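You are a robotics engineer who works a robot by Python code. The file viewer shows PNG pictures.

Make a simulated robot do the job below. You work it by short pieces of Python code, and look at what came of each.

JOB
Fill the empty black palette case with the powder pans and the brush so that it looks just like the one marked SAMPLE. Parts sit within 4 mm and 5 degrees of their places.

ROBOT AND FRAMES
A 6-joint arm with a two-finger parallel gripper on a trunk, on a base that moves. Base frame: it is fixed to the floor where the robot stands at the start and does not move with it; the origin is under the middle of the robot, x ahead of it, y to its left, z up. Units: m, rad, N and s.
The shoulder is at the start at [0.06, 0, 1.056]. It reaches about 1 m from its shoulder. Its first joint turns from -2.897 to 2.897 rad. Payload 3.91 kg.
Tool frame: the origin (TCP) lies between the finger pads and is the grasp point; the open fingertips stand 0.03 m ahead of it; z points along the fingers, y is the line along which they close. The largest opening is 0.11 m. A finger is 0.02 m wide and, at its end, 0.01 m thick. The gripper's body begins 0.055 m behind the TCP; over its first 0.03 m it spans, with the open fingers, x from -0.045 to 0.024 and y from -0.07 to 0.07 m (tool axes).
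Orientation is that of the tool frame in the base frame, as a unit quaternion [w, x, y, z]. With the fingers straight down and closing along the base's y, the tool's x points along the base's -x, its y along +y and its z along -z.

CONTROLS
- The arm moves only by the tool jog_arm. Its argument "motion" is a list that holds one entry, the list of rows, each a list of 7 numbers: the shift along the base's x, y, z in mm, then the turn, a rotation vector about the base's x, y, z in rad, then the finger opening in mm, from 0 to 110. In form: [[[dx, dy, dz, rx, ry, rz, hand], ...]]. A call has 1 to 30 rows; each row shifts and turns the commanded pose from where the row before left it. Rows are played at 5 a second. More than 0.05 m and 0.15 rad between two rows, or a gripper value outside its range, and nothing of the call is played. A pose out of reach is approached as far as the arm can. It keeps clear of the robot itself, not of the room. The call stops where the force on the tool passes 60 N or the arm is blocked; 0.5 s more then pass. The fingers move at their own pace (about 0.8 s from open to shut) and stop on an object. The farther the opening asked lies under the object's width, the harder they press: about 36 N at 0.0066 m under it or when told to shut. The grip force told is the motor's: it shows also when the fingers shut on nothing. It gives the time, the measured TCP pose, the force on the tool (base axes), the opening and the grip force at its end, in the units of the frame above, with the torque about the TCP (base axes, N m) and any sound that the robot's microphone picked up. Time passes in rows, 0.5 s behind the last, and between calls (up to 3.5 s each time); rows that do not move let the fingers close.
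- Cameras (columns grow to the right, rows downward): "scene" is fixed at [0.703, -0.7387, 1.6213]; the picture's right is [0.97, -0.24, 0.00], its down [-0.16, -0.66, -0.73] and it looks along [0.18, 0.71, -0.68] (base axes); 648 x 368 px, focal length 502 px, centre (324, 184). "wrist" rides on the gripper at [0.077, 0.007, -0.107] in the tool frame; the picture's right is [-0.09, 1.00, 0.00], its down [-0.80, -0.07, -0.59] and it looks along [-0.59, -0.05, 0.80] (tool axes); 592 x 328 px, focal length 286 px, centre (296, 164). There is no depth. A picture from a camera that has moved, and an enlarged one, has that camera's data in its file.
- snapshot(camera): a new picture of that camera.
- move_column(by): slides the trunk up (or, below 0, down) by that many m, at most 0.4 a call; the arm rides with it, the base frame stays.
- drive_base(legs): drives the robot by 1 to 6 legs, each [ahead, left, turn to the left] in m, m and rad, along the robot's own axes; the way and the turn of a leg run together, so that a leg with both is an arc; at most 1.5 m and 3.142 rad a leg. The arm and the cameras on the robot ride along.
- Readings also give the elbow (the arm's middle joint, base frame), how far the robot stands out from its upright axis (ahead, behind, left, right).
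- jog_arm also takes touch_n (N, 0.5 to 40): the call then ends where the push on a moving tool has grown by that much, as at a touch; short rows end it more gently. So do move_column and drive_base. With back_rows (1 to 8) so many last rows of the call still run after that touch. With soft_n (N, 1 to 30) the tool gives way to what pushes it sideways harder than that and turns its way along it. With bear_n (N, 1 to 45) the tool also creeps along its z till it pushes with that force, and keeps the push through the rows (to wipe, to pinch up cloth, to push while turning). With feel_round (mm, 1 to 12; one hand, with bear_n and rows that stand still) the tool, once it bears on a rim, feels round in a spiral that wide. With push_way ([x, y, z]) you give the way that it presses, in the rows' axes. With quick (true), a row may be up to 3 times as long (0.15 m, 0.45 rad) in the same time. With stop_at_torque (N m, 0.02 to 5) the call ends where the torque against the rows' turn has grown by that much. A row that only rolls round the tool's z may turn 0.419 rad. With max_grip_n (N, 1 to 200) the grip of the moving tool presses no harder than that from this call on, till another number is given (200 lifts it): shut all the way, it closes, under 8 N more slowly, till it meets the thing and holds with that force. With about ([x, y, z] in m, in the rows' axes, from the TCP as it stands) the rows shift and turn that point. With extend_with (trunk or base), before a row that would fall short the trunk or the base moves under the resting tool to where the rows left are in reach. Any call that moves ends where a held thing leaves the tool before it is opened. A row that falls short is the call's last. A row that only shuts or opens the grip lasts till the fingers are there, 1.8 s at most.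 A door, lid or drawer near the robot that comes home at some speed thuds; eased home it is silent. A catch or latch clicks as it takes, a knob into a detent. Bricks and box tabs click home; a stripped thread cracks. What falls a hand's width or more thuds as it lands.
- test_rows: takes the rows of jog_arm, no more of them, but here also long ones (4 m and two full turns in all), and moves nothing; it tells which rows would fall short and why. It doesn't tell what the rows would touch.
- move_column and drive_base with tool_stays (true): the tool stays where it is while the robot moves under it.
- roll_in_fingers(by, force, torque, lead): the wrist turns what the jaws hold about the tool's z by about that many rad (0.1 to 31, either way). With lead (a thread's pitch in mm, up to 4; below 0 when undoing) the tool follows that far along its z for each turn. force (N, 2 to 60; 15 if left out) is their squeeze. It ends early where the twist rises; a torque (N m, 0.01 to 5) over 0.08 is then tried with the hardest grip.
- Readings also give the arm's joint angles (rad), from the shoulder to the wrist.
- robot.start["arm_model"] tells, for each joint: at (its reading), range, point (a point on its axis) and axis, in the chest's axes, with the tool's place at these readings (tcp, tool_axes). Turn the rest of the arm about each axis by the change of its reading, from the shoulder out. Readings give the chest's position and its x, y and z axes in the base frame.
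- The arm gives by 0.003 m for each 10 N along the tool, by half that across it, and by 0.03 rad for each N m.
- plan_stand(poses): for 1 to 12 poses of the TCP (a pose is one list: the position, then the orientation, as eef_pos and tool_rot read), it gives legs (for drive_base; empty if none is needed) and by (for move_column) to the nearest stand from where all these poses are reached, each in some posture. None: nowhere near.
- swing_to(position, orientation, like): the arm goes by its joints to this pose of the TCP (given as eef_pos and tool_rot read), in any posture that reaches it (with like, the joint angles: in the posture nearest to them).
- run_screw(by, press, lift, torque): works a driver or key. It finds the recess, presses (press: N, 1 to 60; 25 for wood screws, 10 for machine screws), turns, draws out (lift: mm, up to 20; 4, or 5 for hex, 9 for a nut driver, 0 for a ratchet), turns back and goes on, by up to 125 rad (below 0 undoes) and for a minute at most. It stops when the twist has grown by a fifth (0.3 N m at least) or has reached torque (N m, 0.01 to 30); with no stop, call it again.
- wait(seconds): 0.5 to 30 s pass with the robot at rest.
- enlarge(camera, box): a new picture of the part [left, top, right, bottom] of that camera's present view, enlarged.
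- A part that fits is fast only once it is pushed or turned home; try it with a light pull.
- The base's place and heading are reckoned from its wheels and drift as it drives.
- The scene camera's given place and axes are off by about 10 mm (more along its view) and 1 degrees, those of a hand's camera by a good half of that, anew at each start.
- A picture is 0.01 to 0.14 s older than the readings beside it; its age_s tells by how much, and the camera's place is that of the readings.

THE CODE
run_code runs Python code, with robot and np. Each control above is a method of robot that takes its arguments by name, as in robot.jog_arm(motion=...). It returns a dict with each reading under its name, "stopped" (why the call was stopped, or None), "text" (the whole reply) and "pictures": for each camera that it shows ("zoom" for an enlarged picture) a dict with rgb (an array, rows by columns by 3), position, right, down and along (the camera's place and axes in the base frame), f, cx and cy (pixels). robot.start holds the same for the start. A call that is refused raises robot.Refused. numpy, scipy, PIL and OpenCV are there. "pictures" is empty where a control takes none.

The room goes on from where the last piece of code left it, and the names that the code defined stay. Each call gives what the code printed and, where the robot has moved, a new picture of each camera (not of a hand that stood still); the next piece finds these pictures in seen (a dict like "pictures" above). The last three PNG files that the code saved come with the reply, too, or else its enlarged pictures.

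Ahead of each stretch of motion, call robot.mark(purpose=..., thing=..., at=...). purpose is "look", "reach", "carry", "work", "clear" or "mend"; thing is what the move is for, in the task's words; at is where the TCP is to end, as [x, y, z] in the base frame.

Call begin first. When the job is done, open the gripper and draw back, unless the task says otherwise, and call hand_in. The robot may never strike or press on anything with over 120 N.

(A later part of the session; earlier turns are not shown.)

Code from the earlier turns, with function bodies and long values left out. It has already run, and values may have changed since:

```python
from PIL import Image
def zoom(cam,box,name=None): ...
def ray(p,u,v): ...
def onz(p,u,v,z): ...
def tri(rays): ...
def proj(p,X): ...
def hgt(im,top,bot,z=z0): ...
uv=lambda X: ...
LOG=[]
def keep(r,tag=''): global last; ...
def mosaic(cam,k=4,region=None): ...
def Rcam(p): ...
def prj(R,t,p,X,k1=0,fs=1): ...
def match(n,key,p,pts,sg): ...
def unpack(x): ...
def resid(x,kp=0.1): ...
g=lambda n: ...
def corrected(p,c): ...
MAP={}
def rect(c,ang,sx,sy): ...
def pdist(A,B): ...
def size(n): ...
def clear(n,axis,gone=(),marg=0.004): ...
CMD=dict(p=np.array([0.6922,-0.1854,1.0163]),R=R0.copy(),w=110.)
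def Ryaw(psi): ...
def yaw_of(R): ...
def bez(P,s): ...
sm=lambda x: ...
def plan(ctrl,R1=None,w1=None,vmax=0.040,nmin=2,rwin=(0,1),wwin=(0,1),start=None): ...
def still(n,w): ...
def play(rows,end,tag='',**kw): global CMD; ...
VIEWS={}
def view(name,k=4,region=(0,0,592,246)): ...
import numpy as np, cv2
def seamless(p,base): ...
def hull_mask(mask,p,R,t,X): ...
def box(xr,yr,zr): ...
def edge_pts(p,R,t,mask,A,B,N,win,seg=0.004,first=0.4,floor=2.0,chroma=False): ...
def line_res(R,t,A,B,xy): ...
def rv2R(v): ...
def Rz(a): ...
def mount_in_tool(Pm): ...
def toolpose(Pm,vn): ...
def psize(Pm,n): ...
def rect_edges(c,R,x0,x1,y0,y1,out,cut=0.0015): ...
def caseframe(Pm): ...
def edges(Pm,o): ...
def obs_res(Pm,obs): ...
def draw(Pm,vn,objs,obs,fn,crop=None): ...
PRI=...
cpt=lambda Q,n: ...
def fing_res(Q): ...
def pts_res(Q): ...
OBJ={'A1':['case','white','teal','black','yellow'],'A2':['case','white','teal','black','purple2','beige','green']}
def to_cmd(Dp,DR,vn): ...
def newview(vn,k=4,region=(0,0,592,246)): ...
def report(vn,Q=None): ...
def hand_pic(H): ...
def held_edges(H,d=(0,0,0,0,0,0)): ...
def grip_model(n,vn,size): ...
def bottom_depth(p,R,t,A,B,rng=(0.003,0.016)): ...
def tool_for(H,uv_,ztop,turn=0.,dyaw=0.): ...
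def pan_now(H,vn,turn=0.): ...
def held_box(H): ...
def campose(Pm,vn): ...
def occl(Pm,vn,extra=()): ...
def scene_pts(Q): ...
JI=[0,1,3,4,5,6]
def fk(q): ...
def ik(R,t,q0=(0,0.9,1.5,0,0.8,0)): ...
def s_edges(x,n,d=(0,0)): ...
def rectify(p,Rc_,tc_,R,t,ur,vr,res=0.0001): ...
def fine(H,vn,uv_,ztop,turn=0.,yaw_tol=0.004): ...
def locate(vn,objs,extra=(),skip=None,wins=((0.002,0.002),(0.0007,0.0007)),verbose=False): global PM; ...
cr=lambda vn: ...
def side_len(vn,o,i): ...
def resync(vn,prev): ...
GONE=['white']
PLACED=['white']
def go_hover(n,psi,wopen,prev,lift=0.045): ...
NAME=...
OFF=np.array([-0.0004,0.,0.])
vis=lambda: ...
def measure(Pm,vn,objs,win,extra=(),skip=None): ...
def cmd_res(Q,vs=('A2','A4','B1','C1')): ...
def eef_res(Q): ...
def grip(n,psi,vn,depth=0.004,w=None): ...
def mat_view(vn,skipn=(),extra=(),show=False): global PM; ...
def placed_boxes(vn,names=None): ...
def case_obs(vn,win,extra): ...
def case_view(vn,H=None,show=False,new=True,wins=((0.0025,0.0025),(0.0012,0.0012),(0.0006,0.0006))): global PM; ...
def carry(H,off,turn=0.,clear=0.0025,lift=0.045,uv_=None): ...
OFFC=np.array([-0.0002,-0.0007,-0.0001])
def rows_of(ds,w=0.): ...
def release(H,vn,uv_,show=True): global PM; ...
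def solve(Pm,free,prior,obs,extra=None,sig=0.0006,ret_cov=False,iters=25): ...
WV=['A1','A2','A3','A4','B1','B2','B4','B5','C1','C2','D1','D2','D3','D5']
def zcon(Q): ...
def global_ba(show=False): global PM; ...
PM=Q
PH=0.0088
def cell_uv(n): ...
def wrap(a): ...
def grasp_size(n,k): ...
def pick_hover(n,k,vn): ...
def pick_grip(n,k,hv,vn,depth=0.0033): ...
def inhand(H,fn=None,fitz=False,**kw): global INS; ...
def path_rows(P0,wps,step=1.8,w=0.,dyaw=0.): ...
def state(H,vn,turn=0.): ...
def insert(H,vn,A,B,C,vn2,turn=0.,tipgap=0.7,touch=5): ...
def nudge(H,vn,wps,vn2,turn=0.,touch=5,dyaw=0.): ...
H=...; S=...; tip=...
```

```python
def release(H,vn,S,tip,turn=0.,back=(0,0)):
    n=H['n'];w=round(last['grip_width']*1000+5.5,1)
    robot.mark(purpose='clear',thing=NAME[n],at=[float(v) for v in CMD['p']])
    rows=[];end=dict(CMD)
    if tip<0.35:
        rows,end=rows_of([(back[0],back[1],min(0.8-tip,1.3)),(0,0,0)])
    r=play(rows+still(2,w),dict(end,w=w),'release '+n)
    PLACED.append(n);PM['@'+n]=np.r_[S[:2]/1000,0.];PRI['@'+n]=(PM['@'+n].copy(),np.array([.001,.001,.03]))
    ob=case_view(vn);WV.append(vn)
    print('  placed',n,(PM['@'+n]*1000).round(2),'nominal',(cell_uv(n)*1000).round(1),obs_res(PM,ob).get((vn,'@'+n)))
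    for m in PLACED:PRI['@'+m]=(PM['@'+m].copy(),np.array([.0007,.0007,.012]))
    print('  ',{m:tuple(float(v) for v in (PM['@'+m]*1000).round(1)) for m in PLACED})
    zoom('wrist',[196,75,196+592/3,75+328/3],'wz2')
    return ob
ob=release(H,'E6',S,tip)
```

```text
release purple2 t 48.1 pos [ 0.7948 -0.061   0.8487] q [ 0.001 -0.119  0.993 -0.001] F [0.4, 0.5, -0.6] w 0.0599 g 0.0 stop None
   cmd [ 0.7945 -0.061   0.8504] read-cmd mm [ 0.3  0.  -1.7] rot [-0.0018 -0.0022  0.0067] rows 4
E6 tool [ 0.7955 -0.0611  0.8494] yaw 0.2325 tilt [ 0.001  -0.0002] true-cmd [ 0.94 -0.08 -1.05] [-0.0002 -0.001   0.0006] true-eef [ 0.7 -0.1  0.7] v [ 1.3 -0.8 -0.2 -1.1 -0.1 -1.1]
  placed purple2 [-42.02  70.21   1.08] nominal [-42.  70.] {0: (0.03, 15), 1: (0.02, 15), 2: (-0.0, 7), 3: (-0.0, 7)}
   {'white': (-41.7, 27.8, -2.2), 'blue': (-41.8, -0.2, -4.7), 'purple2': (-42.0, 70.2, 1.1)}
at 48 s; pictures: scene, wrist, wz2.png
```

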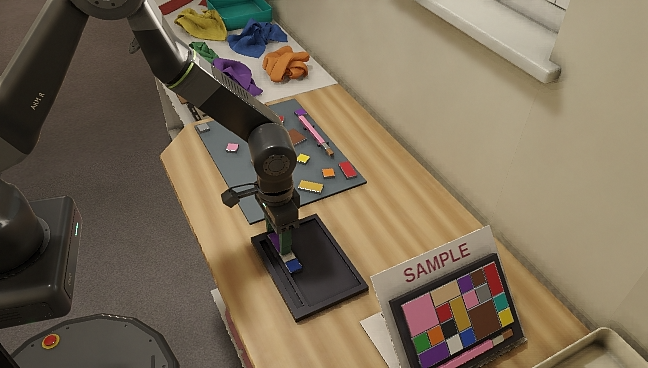

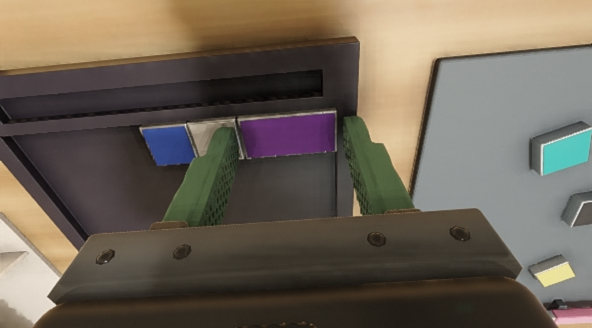

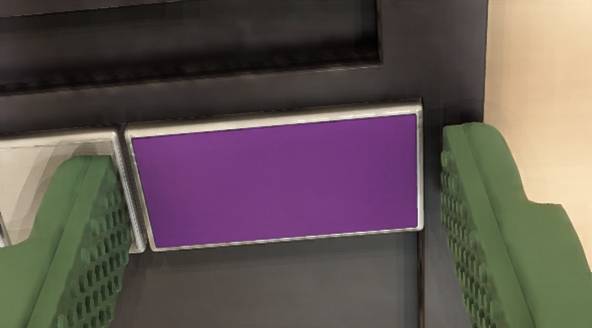

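```python
def upd_off(vn,g=0.4):
    global OFF,OFFC
    o=toolpose(PM,vn)[1]-VIEWS[vn]['cmd']['p'];OFF=OFF+(o-OFF)*g;OFFC=OFF.copy();PM['off']=OFF.copy()
OFF=np.array([0.0007,-0.0004,-0.001]);OFFC=OFF.copy();PM['off']=OFF.copy();OFFY=0.0005
CV=['A2','A4','B1','C1','C2','D1'];CV0=list(CV)
def fetch(n,k,A,tag,turn=0.,depth=0.0033):
    global H
    if not pick_hover(n,k,tag+'1'):print('CHECK hover');return False
    upd_off(tag+'1',0.25)
    H=pick_grip(n,k,tag+'1',tag+'2',depth);upd_off(tag+'2',0.25)
    H=inhand(H,fitz=True)
    if abs(last['grip_width']-(H['size'][1]-0.0008))>0.0008 or not 0.0022<0.03-H['t'][2]<0.0048:print('CHECK grip');return False
    carry(H,(0,0),turn,clear=0.003,uv_=np.array(A)/1000)
    H=inhand(H,'h.png');ob=case_view(tag+'3',H);WV.append(tag+'3');upd_off(tag+'3',0.25);state(H,tag+'3',turn)
    draw(PM,tag+'3',OBJ[tag+'3'],ob,'d.png',(300,60,2000,900))
    print('  ',{m:tuple(float(v) for v in (PM['@'+m]*1000).round(1)) for m in PLACED})
    return True
ok=fetch('green',0,(-12.9,83.0),'F')
```

```text
hover green t 52.3 pos [0.8071 0.2658 0.8554] q [-0.002  0.171  0.985 -0.001] F [0.0, 0.0, -0.1] w 0.0363 g 0.2 stop None
   cmd [0.8056 0.2679 0.8569] read-cmd mm [ 1.5 -2.1 -1.5] rot [-0.0013  0.0043 -0.0011] rows 15
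F1 tool [0.808  0.266  0.8564] yaw -0.3474 tilt [-0.0076 -0.0016] true-cmd [ 2.37 -1.92 -0.57] [-0.0016  0.0076 -0.0047] true-eef [0.9 0.2 1. ] v [-0.5 -0.9  0.1  0.1  3.9 -1.4]
  pan in tool frame mm [ 2.1  1.4 38.4] yaw off 0.0014 {0: (0.02, 5), 1: (0.01, 6), 2: (0.01, 7), 3: (0.01, 7)}
grip green t 54.5 pos [0.8045 0.2686 0.8443] q [0.001 0.17  0.985 0.   ] F [0.0, -0.5, -0.3] w 0.0268 g 8.8 stop None
   cmd [0.8038 0.2699 0.8452] read-cmd mm [ 0.7 -1.3 -0.9] rot [-0.0003 -0.002   0.0009] rows 5
F2 tool [0.8047 0.2679 0.8446] yaw -0.347 tilt [-0.0006  0.0017] true-cmd [ 0.98 -1.95 -0.64] [ 0.0017  0.0006 -0.0043] true-eef [ 0.2 -0.7  0.3] v [ 0.   0.1 -0.3  0.7  4.4 -0.1]
  in hand green t mm [-1.68  0.12 26.63] rot [ 0.0014 -0.0011 -0.0011] moved [ 0.35 -0.04  0.   -0.   -0.    1.08] {0: (0.12, 10), 1: (0.05, 10), 2: (0.03, 10), 3: (0.03, 10)}
  grip depth mm 3.37 x from hover -1.32
  in hand green t mm [-1.51  0.14 26.32] rot [ 0.0014 -0.0011 -0.0013] moved [-0.17  0.02  0.31 -0.   -0.    0.23] {0: (0.07, 10), 1: (0.04, 10), 2: (-0.0, 10), 3: (0.0, 10)}
carry green t 58.0 pos [ 0.8183 -0.0433  0.8558] q [ 0.    -0.116  0.993  0.   ] F [0.5, 0.1, -0.2] w 0.0268 g 8.7 stop None
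   cmd [ 0.8186 -0.0415  0.8575] read-cmd mm [-0.3 -1.8 -1.7] rot [ 0.      0.     -0.0009] rows 14
  in hand green t mm [-1.57  0.14 26.32] rot [ 0.0014 -0.0011 -0.0013] moved [ 0.07  0.    0.   -0.   -0.    0.03] {0: (0.06, 10), 1: (0.04, 10), 2: (-0.01, 10), 3: (-0.01, 10)}
F3 tool [ 0.819  -0.0424  0.8559] yaw 0.2303 tilt [0.0003 0.0002] true-cmd [ 0.43 -0.88 -1.61] [ 0.0002 -0.0003 -0.0032] true-eef [0.7 0.9 0.1] v [ 1.3 -0.1 -1.4 -1.8  0.4 -1. ]
  pan u,v [-13.39  83.3 ] foot over tops 2.23 tips over tops 7.34 rot [-0.0013 -0.0014 -0.0037] meanF [0.18, 0.08, -0.21] T [0.01, 0.05, 0.02]
   {'white': (-42.2, 27.5, -1.0), 'blue': (-41.9, -0.4, -0.9), 'purple2': (-42.2, 70.2, 1.2)}
at 58 s; pictures: scene, wrist, h.png, d.png
```

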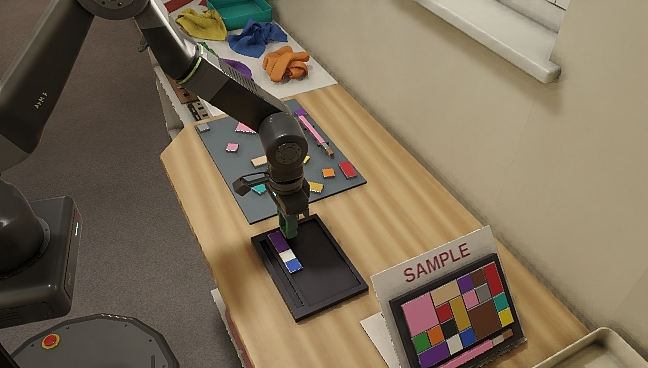

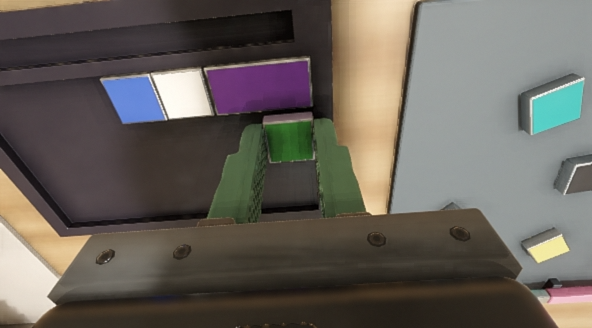

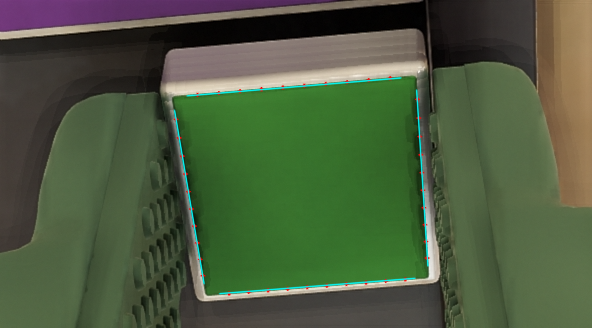

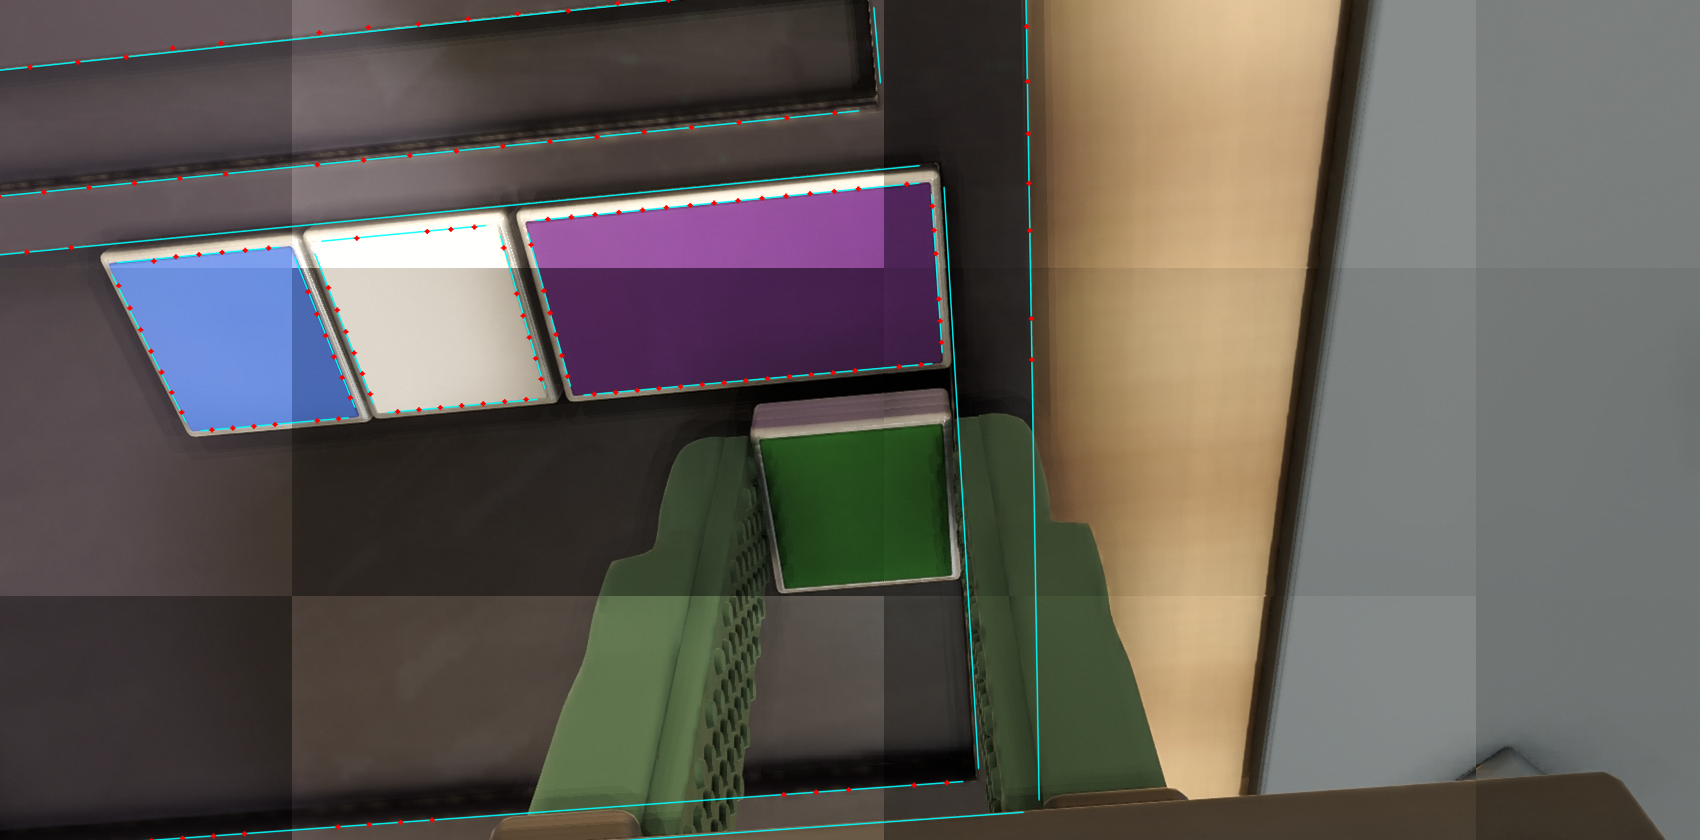

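```python
H,S,tip=insert(H,'F3',(-12.9,83.1),None,(-14.8,84.6),'F4',tipgap=-1.8)
def good(S,tip,C,tol=(0.6,0.7),tipmax=1.8):
    return abs(S[0]-C[0])<tol[0] and abs(S[1]-C[1])<tol[1] and tip<tipmax and S[2]<-3.6
if good(S,tip,(-14.4,84.3)):
    ob=release(H,'F5',S,tip+2.9)
```

```text
pan u,v [-13.39  83.3 ] foot over tops 2.23 tips over tops 7.34 rot [-0.0013 -0.0014 -0.0037] meanF [0.18, 0.08, -0.21] T [0.01, 0.05, 0.02]
insert green t 60.2 pos [ 0.8177 -0.0431  0.8472] q [ 0.001 -0.116  0.993 -0.001] F [0.3, -1.1, -0.3] w 0.0268 g 9.0 stop None
   cmd [ 0.8169 -0.0405  0.8484] read-cmd mm [ 0.8 -2.6 -1.2] rot [-0.0018 -0.0022 -0.0009] rows 10
  in hand green t mm [-1.58  0.12 26.32] rot [ 0.0014 -0.0011 -0.0016] moved [ 0.01 -0.02  0.   -0.   -0.    0.22] {0: (0.06, 10), 1: (0.04, 10), 2: (-0.02, 10), 3: (-0.01, 10)}
F4 tool [ 0.8178 -0.0411  0.8469] yaw 0.2299 tilt [ 0.0016 -0.0037] true-cmd [ 0.87 -0.51 -1.5 ] [-0.0037 -0.0016 -0.0035] true-eef [ 0.1  2.  -0.3] v [ 0.5  0.2  0.8 -3.8 -1.1 -3.1]
  pan u,v [-14.26  84.73] foot over tops -6.81 tips over tops -1.7 rot [-0.0054 -0.0018 -0.0038] meanF [1.33, -1.6, 0.16] T [-0.04, -0.03, -0.01]
release green t 61.2 pos [ 0.8175 -0.0426  0.8475] q [ 0.    -0.117  0.993 -0.001] F [-0.3, -0.1, -0.1] w 0.0319 g 0.0 stop None
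   cmd [ 0.8169 -0.0405  0.8484] read-cmd mm [ 0.6 -2.1 -0.9] rot [-0.002  -0.0002  0.0011] rows 2
F5 tool [ 0.8177 -0.0412  0.8472] yaw 0.2305 tilt [-0.0006 -0.0022] true-cmd [ 0.85 -0.62 -1.18] [-0.0022  0.0006 -0.003 ] true-eef [ 0.2  1.4 -0.3] v [ 0.7 -0.6  0.9 -2.3 -0.2 -2.9]
  placed green [-14.64  84.14   6.75] nominal [-14.  84.] {0: (-0.0, 6), 1: (-0.0, 6), 2: (-0.02, 7), 3: (-0.02, 7)}
   {'white': (-42.2, 27.5, -0.7), 'blue': (-41.9, -0.3, -0.1), 'purple2': (-42.2, 70.2, 1.3), 'green': (-14.6, 84.1, 6.7)}
at 61 s; pictures: scene, wrist, wz1.png, wz2.png
```

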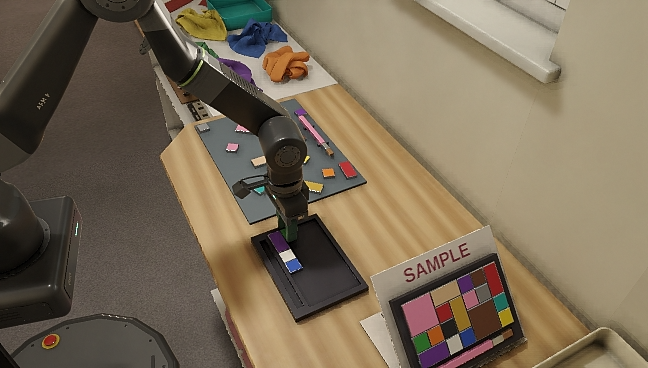

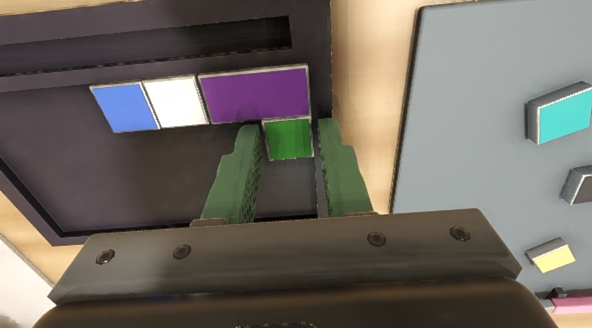

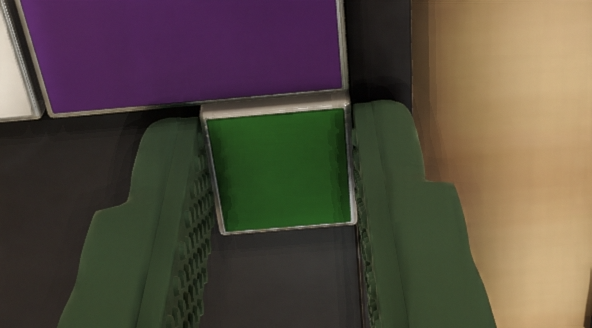

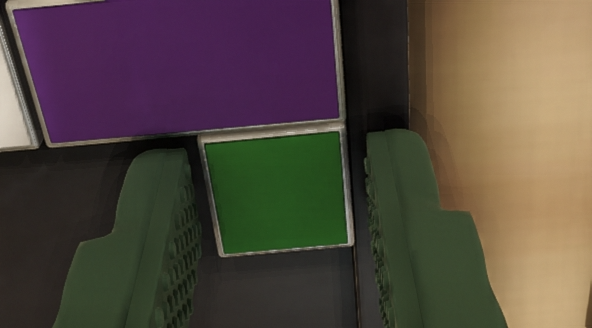

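```python
def refresh():
    global PM,CV
    CV=list(CV0);keepoff=PM['off'].copy();PM['off']=np.zeros(3)
    Q,sd=global_ba();Q['off']=keepoff;PM=Q
    for n in MAP:
        if n not in GONE and n in sd:PRI[n]=(PM[n].copy(),np.maximum(np.minimum(sd[n]*1.5,[.0015,.0015,.03]),[.0004,.0004,.006]))
    for m in PLACED:PRI['@'+m]=(PM['@'+m].copy(),np.array([.0007,.0007,.012]))
refresh()
for v in WV[-8:]:report(v)
print({n:round(np.degrees(PM[n][2]),1) for n in MAP if n not in GONE})
ok=fetch('orange',0,(-13.1,55.2),'G')
```

```text
mount [ 0.0023 -0.0021 -0.0078  0.0084  0.0087  0.0065] [0.0002 0.0002 0.0004 0.0005 0.0006 0.0006]
z [0.8177 0.8151 0.8184] [0.0004 0.0004 0.0004]
pan [0.0279 0.0029] [0. 0.]
case [ 0.8534 -0.1197  0.2351] [0.0003 0.0002 0.0006]
dims [0.0563 0.0986 0.0657 0.0899 0.1097 0.0637 0.0782 0.0915] [0.0001 0.0001 0.0001 0.0001 0.0001 0.0001 0.0001 0.0001]
tip [0.0095 0.0009 0.0299] [0.0002 0.0002 0.0003]
off [-0.0003 -0.0001 -0.    ] [0.0003 0.0003 0.0002]
z constraints [1.5584 1.0462 0.3523] {'@blue': array([-42.18,   0.08,  -2.05]), '@green': array([-14.91,  84.29,   6.75]), '@purple2': array([-42.45,  70.39,   1.2 ])}
D5 tool [ 0.8119 -0.1297  0.8497] yaw 0.2318 tilt [-0.0057  0.0009] true-cmd [ 0.14 -0.62  0.25] [ 0.0009  0.0057 -0.0006] true-eef [ 0.3 -0.4 -0.5] v [-0.7 -0.5  0.2 -0.5  0.4  0.8]
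E1 tool [0.7365 0.2089 0.8547] yaw 0.1416 tilt [0.0014 0.0032] true-cmd [ 0.23 -0.47 -1.21] [ 0.0032 -0.0014 -0.0016] true-eef [-0.4 -1.1 -0.3] v [-1.1  0.9 -0.7  1.3  0.9  1. ]
E2 tool [0.7367 0.2088 0.8449] yaw 0.1419 tilt [-0.0025 -0.0002] true-cmd [ 1.08 -0.9  -0.84] [-0.0002  0.0025 -0.0013] true-eef [-1.   0.5  0.6] v [ 0.4 -0.7  0.1  1.2  1.5 -0.5]
E6 tool [ 0.7954 -0.061   0.8494] yaw 0.2331 tilt [0.0007 0.    ] true-cmd [ 0.8  -0.02 -1.  ] [ 0.     -0.0007  0.0012] true-eef [ 0.6 -0.   0.7] v [ 1.2 -0.8 -0.1 -0.9  0.2 -0.5]
F1 tool [0.8081 0.2658 0.8564] yaw -0.3462 tilt [-0.0069 -0.001 ] true-cmd [ 2.49 -2.1  -0.56] [-0.0011  0.0069 -0.0036] true-eef [1. 0. 1.] v [-0.5 -1.2  0.1  0.6  3.2 -0.2]
F2 tool [0.8048 0.2679 0.8444] yaw -0.346 tilt [0.0014 0.0009] true-cmd [ 1.02 -1.96 -0.77] [ 0.0009 -0.0014 -0.0033] true-eef [ 0.3 -0.7  0.1] v [-0.2  0.1 -0.6 -0.1  2.4  0.9]
F3 tool [ 0.8189 -0.0423  0.8559] yaw 0.2304 tilt [0.001  0.0009] true-cmd [ 0.39 -0.8  -1.58] [ 0.0009 -0.001  -0.0031] true-eef [0.6 1.  0.1] v [ 1.2 -0.1 -1.5 -1.1 -0.3 -0.9]
F5 tool [ 0.8177 -0.0411  0.8473] yaw 0.231 tilt [ 0.0001 -0.0007] true-cmd [ 0.77 -0.59 -1.02] [-0.0007 -0.0001 -0.0025] true-eef [ 0.2  1.5 -0.2] v [ 0.5 -0.8  0.9 -0.7 -0.9 -2.4]
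{'teal': np.float64(34.6), 'gold': np.float64(-30.3), 'black': np.float64(21.2), 'yellow': np.float64(-39.8), 'orange': np.float64(-4.8), 'red2': np.float64(6.1), 'gray': np.float64(15.9), 'pink4': np.float64(-24.1), 'pink1': np.float64(-22.8), 'beige': np.float64(13.4), 'red1': np.float64(-16.7), 'brown1': np.float64(19.5), 'purple1': np.float64(22.8), 'brown4': np.float64(27.3)}
hover orange t 63.7 pos [0.9497 0.1246 0.8563] q [0.001 0.039 0.999 0.   ] F [-0.4, 0.4, 0.5] w 0.0359 g 0.2 stop None
   cmd [0.9504 0.1251 0.8567] read-cmd mm [-0.7 -0.5 -0.4] rot [-0.0001 -0.002   0.0057] rows 11
G1 tool [0.9494 0.1253 0.856 ] yaw -0.0817 tilt [0.002  0.0024] true-cmd [-1.01  0.2  -0.71] [ 0.0024 -0.002   0.0021] true-eef [-0.3  0.7 -0.3] v [ 0.3 -1.  -0.4 -0.9  1.4 -0.3]
  pan in tool frame mm [-1.5 -0.6 38.3] yaw off -0.0034 {0: (0.01, 6), 1: (0.01, 6), 2: (-0.02, 7), 3: (-0.02, 7)}
grip orange t 65.8 pos [0.9526 0.1252 0.8441] q [-0.002  0.039  0.999 -0.001] F [-0.2, 0.6, -0.2] w 0.0272 g 9.4 stop None
   cmd [0.952  0.1245 0.8451] read-cmd mm [ 0.6  0.7 -1. ] rot [-0.0018  0.0041  0.0057] rows 5
G2 tool [0.9523 0.1249 0.8439] yaw -0.0798 tilt [-0.0029 -0.    ] true-cmd [ 0.35  0.37 -1.2 ] [-0.      0.0029  0.0039] true-eef [-0.3 -0.3 -0.2] v [-0.9  0.4 -0.6  0.9  1.6  0.8]
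  in hand orange t mm [ 1.26  0.12 26.21] rot [-0.0003 -0.0029 -0.0049] moved [ 0.   -0.04  0.   -0.   -0.    4.88] {0: (0.01, 10), 1: (-0.0, 10), 2: (-0.0, 10), 3: (0.0, 10)}
  grip depth mm 3.79 x from hover 1.26
  in hand orange t mm [ 1.28  0.13 26.17] rot [-0.0002 -0.0029 -0.0054] moved [-0.03  0.01  0.04 -0.   -0.    0.54] {0: (0.01, 10), 1: (-0.0, 10), 2: (-0.0, 10), 3: (0.0, 10)}
carry orange t 68.3 pos [ 0.8303 -0.0688  0.8567] q [ 0.    -0.114  0.993 -0.001] F [-0.1, 0.1, 0.2] w 0.0272 g 9.6 stop None
   cmd [ 0.8288 -0.0685  0.8574] read-cmd mm [ 1.5 -0.3 -0.7] rot [-0.002  -0.0002 -0.0005] rows 12
  in hand orange t mm [ 1.26  0.15 26.17] rot [-0.0002 -0.0029 -0.0053] moved [ 0.02  0.02 -0.    0.    0.   -0.09] {0: (-0.01, 10), 1: (-0.01, 10), 2: (-0.04, 10), 3: (-0.04, 10)}
('G3', '@white') {0: (0.48, 5), 1: (0.01, 7), 2: (-0.02, 6), 3: (-0.32, 5)}
G3 tool [ 0.8303 -0.0683  0.857 ] yaw 0.2262 tilt [-0.0013 -0.0023] true-cmd [ 1.54  0.14 -0.4 ] [-0.0023  0.0013 -0.0029] true-eef [-0.   0.5  0.3] v [-0.6  0.1 -0.3 -0.4 -0.4 -0.6]
  pan u,v [-11.82  55.48] foot over tops 3.6 tips over tops 8.58 rot [-0.0017 -0.0011 -0.0035] meanF [0.73, 0.04, 0.41] T [0.01, 0.01, 0.01]
   {'white': (-42.1, 27.7, -1.4), 'blue': (-42.2, 0.1, -2.3), 'purple2': (-42.4, 70.4, 1.2), 'green': (-14.9, 84.3, 5.8)}
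at 68 s; pictures: scene, wrist, h.png, d.png
```

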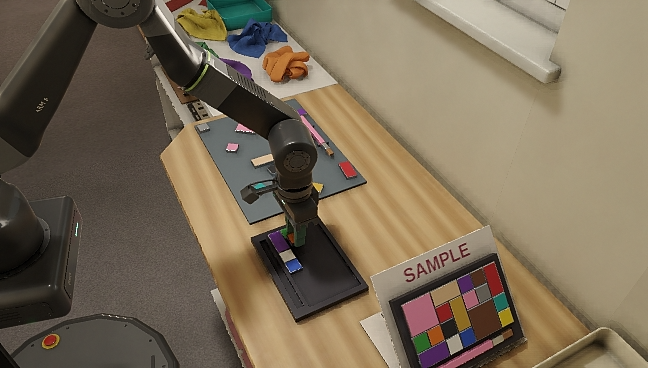

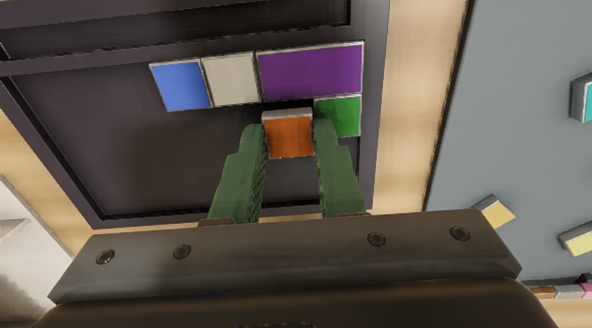

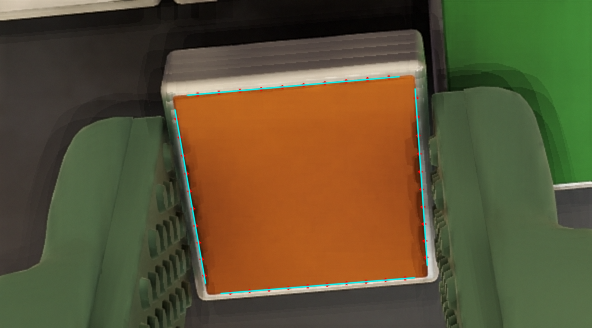

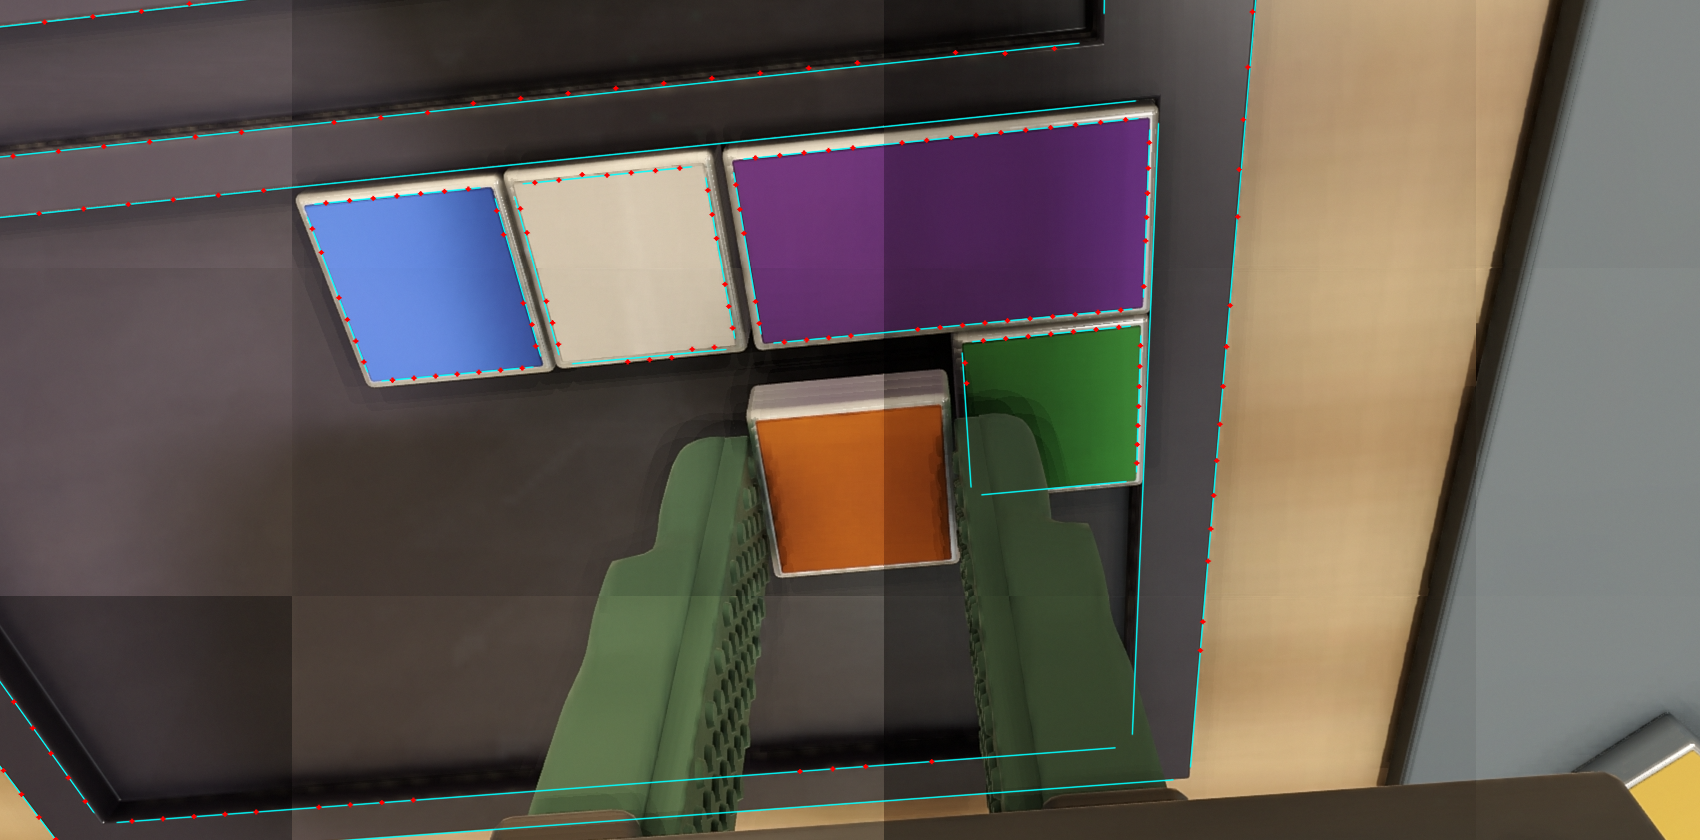

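```python
def drift(vn,g=0.5):
    """expected change of the arm's error on the next small move (base axes, m)"""
    return g*(OFF-(toolpose(PM,vn)[1]-VIEWS[vn]['cmd']['p']))
def grip(n,psi,vn,depth=0.004,w=None):
    Rt,tt=toolpose(PM,vn);d=np.r_[PM[n][:2],PM['z'][0]+0.03-depth]-tt-drift(vn,0.7)
    dy=wrap(psi-yaw_of(Rt));tp=CMD['p']+d;w=CMD['w']
    rows,end=plan([tp+[0,0,0.006],tp],Rz(dy if abs(dy)>0.008 else 0)@CMD['R'],w,vmax=0.006,nmin=3)
    rows+=still(1,w)+still(1,0);end['w']=0.
    return play(rows,end,'grip '+n,max_grip_n=10)
def insert(H,vn,A,B,C,vn2,turn=0.,tipgap=0.9,touch=6):
    """A: place while passing the pan tops; B: while passing the rim; C: final place (mm)"""
    S,tip,rv_=state(H,vn,turn);zf=S[2]-tip+tipgap
    S=S+caseframe(PM)[1].T@drift(vn,0.55)*1000
    A=S[:2] if A is None else np.array(A,float);B=A if B is None else np.array(B,float);C=np.array(C,float);wps=[]
    if S[2]>1.6:wps.append((*A,0.9))
    wps.append((*A,-1.3))
    if np.abs(B-A).max()>0.05:wps+=[(*B,-1.8,2 if np.abs(B-A).max()>0.9 else 1),(*B,-2.1,1)]
    wps+=[(*B,max(-4.2,zf+0.3)),(*(B+(C-B)*0.3),zf,1),(*(B+(C-B)*0.75),zf,1),(*C,zf,1)]
    rows,end=path_rows(S,wps,dyaw=-rv_[2]*0.7 if abs(rv_[2])>0.006 else 0.)
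    off=toolpose(PM,vn)[1]-CMD['p']+drift(vn,0.55)
    r=play(rows,end,'insert '+H['n'],touch_n=touch)
    H=inhand(H);ob=case_view(vn2,H)
    if r['stopped']:CMD['p']=toolpose(PM,vn2)[1]-off;VIEWS[vn2]['cmd']=dict(CMD)
    S,tip,rv_=state(H,vn2,turn)
    zoom('wrist',[196,75,196+592/3,75+328/3],'wz1')
    return H,S,tip
H,S,tip=insert(H,'G3',(-13.2,55.3),None,(-15.3,57.0),'G4')
if good(S,tip,(-14.8,56.7)):
    ob=release(H,'G5',S,tip)
```

```text
pan u,v [-11.82  55.48] foot over tops 3.6 tips over tops 8.58 rot [-0.0017 -0.0011 -0.0035] meanF [0.73, 0.04, 0.41] T [0.01, 0.01, 0.01]
insert orange t 70.7 pos [ 0.8271 -0.0692  0.85  ] q [ 0.    -0.114  0.993 -0.002] F [1.7, -0.4, 0.1] w 0.0272 g 8.9 stop None
   cmd [ 0.8255 -0.0675  0.85  ] read-cmd mm [ 1.6 -1.7 -0. ] rot [-0.004  -0.0005 -0.0005] rows 11
  in hand orange t mm [ 1.24  0.15 26.17] rot [-0.0003 -0.0029 -0.005 ] moved [ 0.01  0.   -0.    0.    0.   -0.28] {0: (-0.01, 10), 1: (-0.01, 10), 2: (-0.04, 10), 3: (-0.03, 10)}
('G4', '@white') {0: (-0.45, 4), 1: (-0.01, 7), 2: (-0.02, 6), 3: (-0.25, 5)}
G4 tool [ 0.8272 -0.0688  0.8489] yaw 0.2265 tilt [-0.0018 -0.003 ] true-cmd [ 1.68 -1.29 -1.06] [-0.003   0.0018 -0.0027] true-eef [ 0.1  0.4 -1.1] v [-0.4 -0.7 -0.6 -0.2 -0.4 -0.1]
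  pan u,v [-14.99  55.69] foot over tops -4.48 tips over tops 0.49 rot [-0.0023 -0.0005 -0.0035] meanF [0.93, 0.13, -0.19] T [0.03, -0.02, 0.05]
at 71 s; pictures: scene, wrist, wz1.png
```

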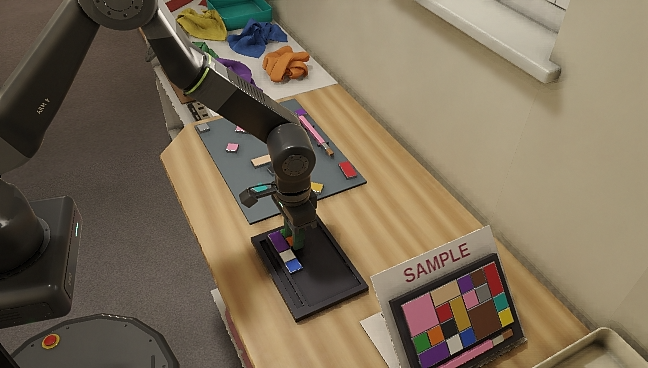

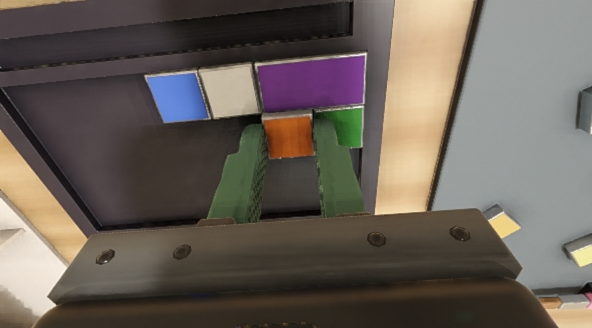

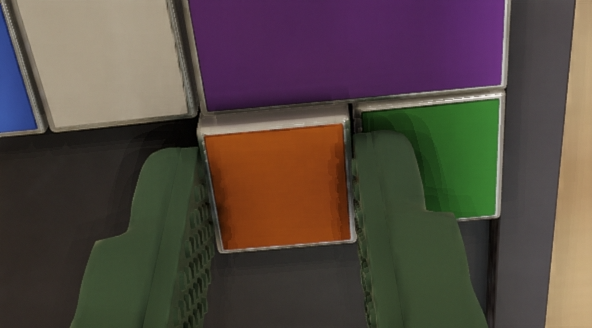

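```python
def nudge(H,vn,ds,vn2,turn=0.,touch=6):
    rows,end=rows_of(list(ds)+[(0,0,0)]*2);off=toolpose(PM,vn)[1]-CMD['p']
    r=play(rows,end,'seat '+H['n'],touch_n=touch)
    H=inhand(H);ob=case_view(vn2,H)
    if r['stopped']:CMD['p']=toolpose(PM,vn2)[1]-off;VIEWS[vn2]['cmd']=dict(CMD)
    S,tip,rv_=state(H,vn2,turn);zoom('wrist',[196,75,196+592/3,75+328/3],'wz1')
    return H,S,tip
H,S,tip=nudge(H,'G4',[(0,0.8,0.2),(0,0.7,0)],'G5')
if good(S,tip,(-14.8,57.0)):
    ob=release(H,'G6',S,tip)
```

```text
seat orange t 71.7 pos [ 0.8261 -0.0686  0.8501] q [ 0.    -0.114  0.993 -0.003] F [1.3, -1.5, 0.6] w 0.0272 g 8.7 stop None
   cmd [ 0.8251 -0.0661  0.8502] read-cmd mm [ 1.  -2.5 -0.1] rot [-0.006  -0.0007 -0.0005] rows 4
  in hand orange t mm [ 1.25  0.12 26.18] rot [-0.0003 -0.0029 -0.0051] moved [-0.   -0.03 -0.    0.    0.    0.05] {0: (-0.01, 10), 1: (-0.01, 10), 2: (-0.04, 10), 3: (-0.04, 10)}
G5 tool [ 0.8267 -0.0674  0.8493] yaw 0.2269 tilt [ 0.0013 -0.0042] true-cmd [ 1.53 -1.35 -0.86] [-0.0042 -0.0013 -0.0022] true-eef [ 0.6  1.2 -0.8] v [-0.2 -0.2 -0.5 -2.7  0.7 -0.5]
  pan u,v [-15.08  57.09] foot over tops -4.08 tips over tops 0.9 rot [-0.0041 -0.0032 -0.003 ] meanF [1.76, -1.46, 0.14] T [-0.08, -0.09, 0.01]
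release orange t 72.5 pos [ 0.8266 -0.0653  0.8488] q [ 0.    -0.115  0.993 -0.003] F [0.7, 0.8, -0.4] w 0.0333 g 0.0 stop None
   cmd [ 0.8251 -0.0661  0.8502] read-cmd mm [ 1.5  0.8 -1.4] rot [-0.006  -0.0007  0.0014] rows 2
('G6', '@white') {0: (-0.06, 7), 1: (-0.45, 7), 2: (-0.08, 6), 3: (-0.21, 6)}
('G6', '@orange') {0: (0.11, 3), 1: (0.29, 6), 2: (-0.14, 7), 3: (-0.41, 6)}
G6 tool [ 0.8258 -0.0659  0.8497] yaw 0.2274 tilt [-0.     -0.0037] true-cmd [ 0.64  0.19 -0.48] [-0.0037  0.     -0.0018] true-eef [-0.8 -0.6  0.9] v [-0.1 -0.4  0.1 -1.   0.2 -2.7]
  placed orange [-14.27  56.07 -49.64] nominal [-14.  56.] {0: (0.11, 3), 1: (0.29, 6), 2: (-0.14, 7), 3: (-0.41, 6)}
   {'white': (-42.1, 28.3, 21.4), 'blue': (-42.2, -0.1, 0.7), 'purple2': (-42.5, 70.3, -0.5), 'green': (-14.9, 84.4, 2.4), 'orange': (-14.3, 56.1, -49.6)}
at 73 s; pictures: scene, wrist, wz1.png, wz2.png
```

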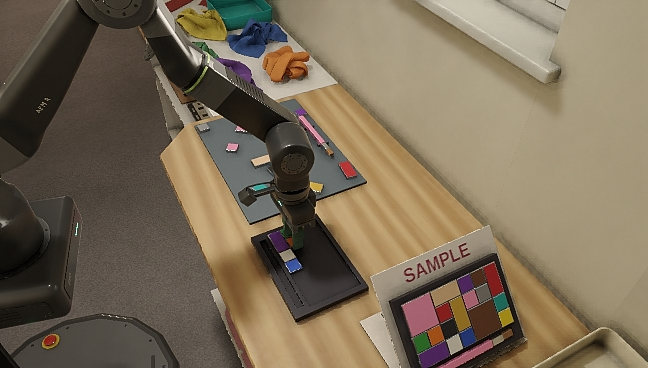

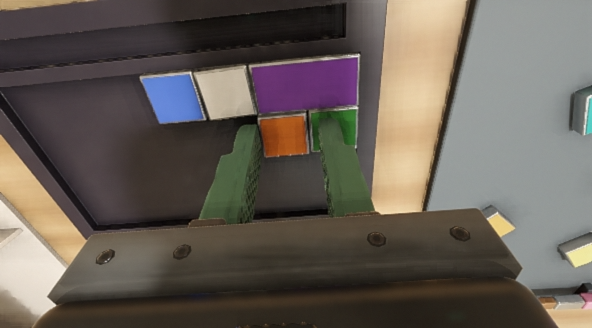

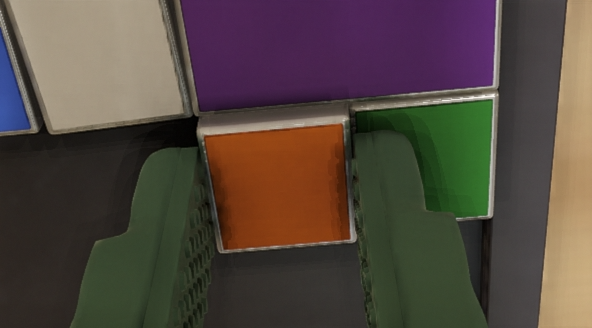

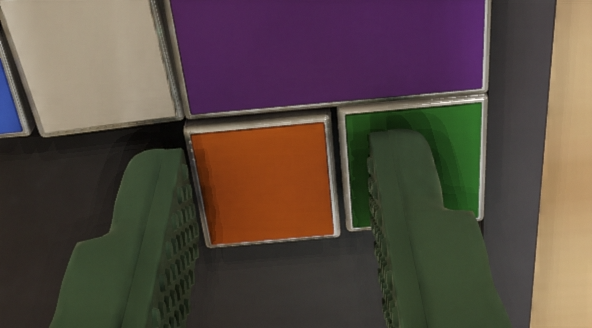

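```python
PM['@orange']=np.array([-0.0143,0.0558,-0.01]);PRI['@orange']=(PM['@orange'].copy(),np.array([.002,.002,.05]))
PM['@white']=np.array([-0.0422,0.0277,0.]);PRI['@white']=(PM['@white'].copy(),np.array([.0005,.0005,.005]))
WV.remove('G6')
ob=case_view('G7',show=True);print({m:tuple(float(v) for v in (PM['@'+m]*1000).round(1)) for m in PLACED})
zoom('wrist',[230,100,230+592/5,100+328/5],'wz1');zoom('scene',[262,225,316,256],'sz')
draw(PM,'G7',OBJ['G7'],ob,'d.png',(500,150,1600,750))
```

```text
('G7', 'case') {1: (-0.02, 13), 3: (-0.08, 13), 5: (-0.0, 6), 6: (0.02, 12), 7: (-0.06, 12), 8: (-0.0, 26), 9: (-0.2, 24), 10: (0.03, 1)}
('G7', '@white') {0: (-0.26, 7), 1: (-0.15, 7), 2: (-0.08, 6), 3: (-0.19, 6)}
('G7', '@blue') {0: (0.02, 7), 1: (0.0, 6), 2: (-0.18, 6), 3: (-0.02, 4)}
('G7', '@purple2') {0: (-0.0, 14), 1: (-0.0, 15), 2: (0.01, 6), 3: (0.01, 6)}
('G7', '@green') {1: (-0.0, 7), 2: (-0.04, 2), 3: (-0.02, 7)}
('G7', '@orange') {0: (0.0, 6), 1: (0.0, 5), 2: (-0.0, 7)}
G7 tool [ 0.8258 -0.0659  0.8497] yaw 0.2274 tilt [ 0.0003 -0.0034] true-cmd [ 0.63  0.18 -0.48] [-0.0034 -0.0003 -0.0018] true-eef [-0.8 -0.6  0.9] v [-0.1 -0.5  0.  -0.8 -0.2 -2.7]
{'white': (-41.9, 28.4, 6.0), 'blue': (-42.2, 0.0, 1.4), 'purple2': (-42.5, 70.3, -0.6), 'green': (-14.9, 84.4, 1.8), 'orange': (-13.7, 55.6, 2.2)}
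at 73 s; pictures: wz1.png, sz.png, d.png
```

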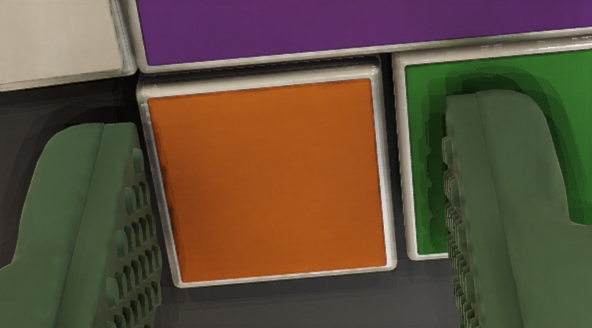

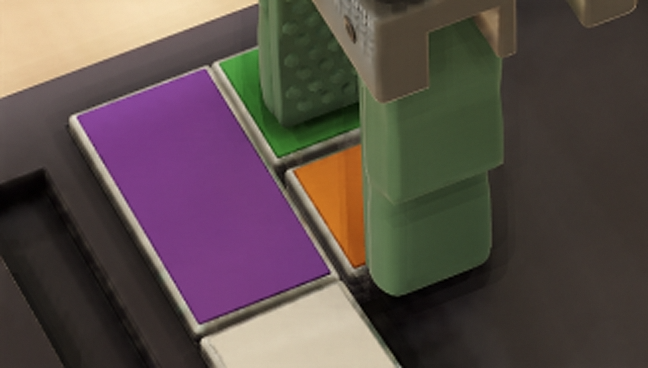

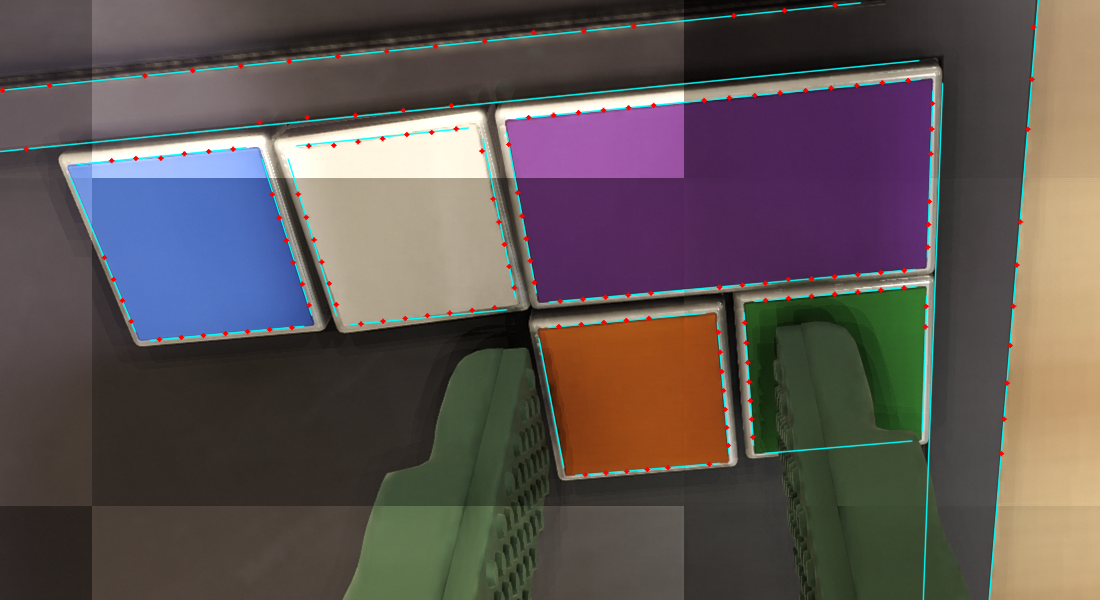

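```python
def topview(vn,ur=(-0.062,0.062),vr=(-0.104,0.104),res=0.00015,z=None):
    c,R=caseframe(PM);c=c.copy();c[2]=PM['z'][2] if z is None else z
    return rectify(VIEWS[vn],*campose(PM,vn),R,c,ur,vr,res)
Image.fromarray(np.vstack([topview(v,(-0.062,0.004),(-0.018,0.104),0.00014) for v in ['G3','G5','G7']])).save('d.png')
```

```text
at 73 s; pictures: d.png
```

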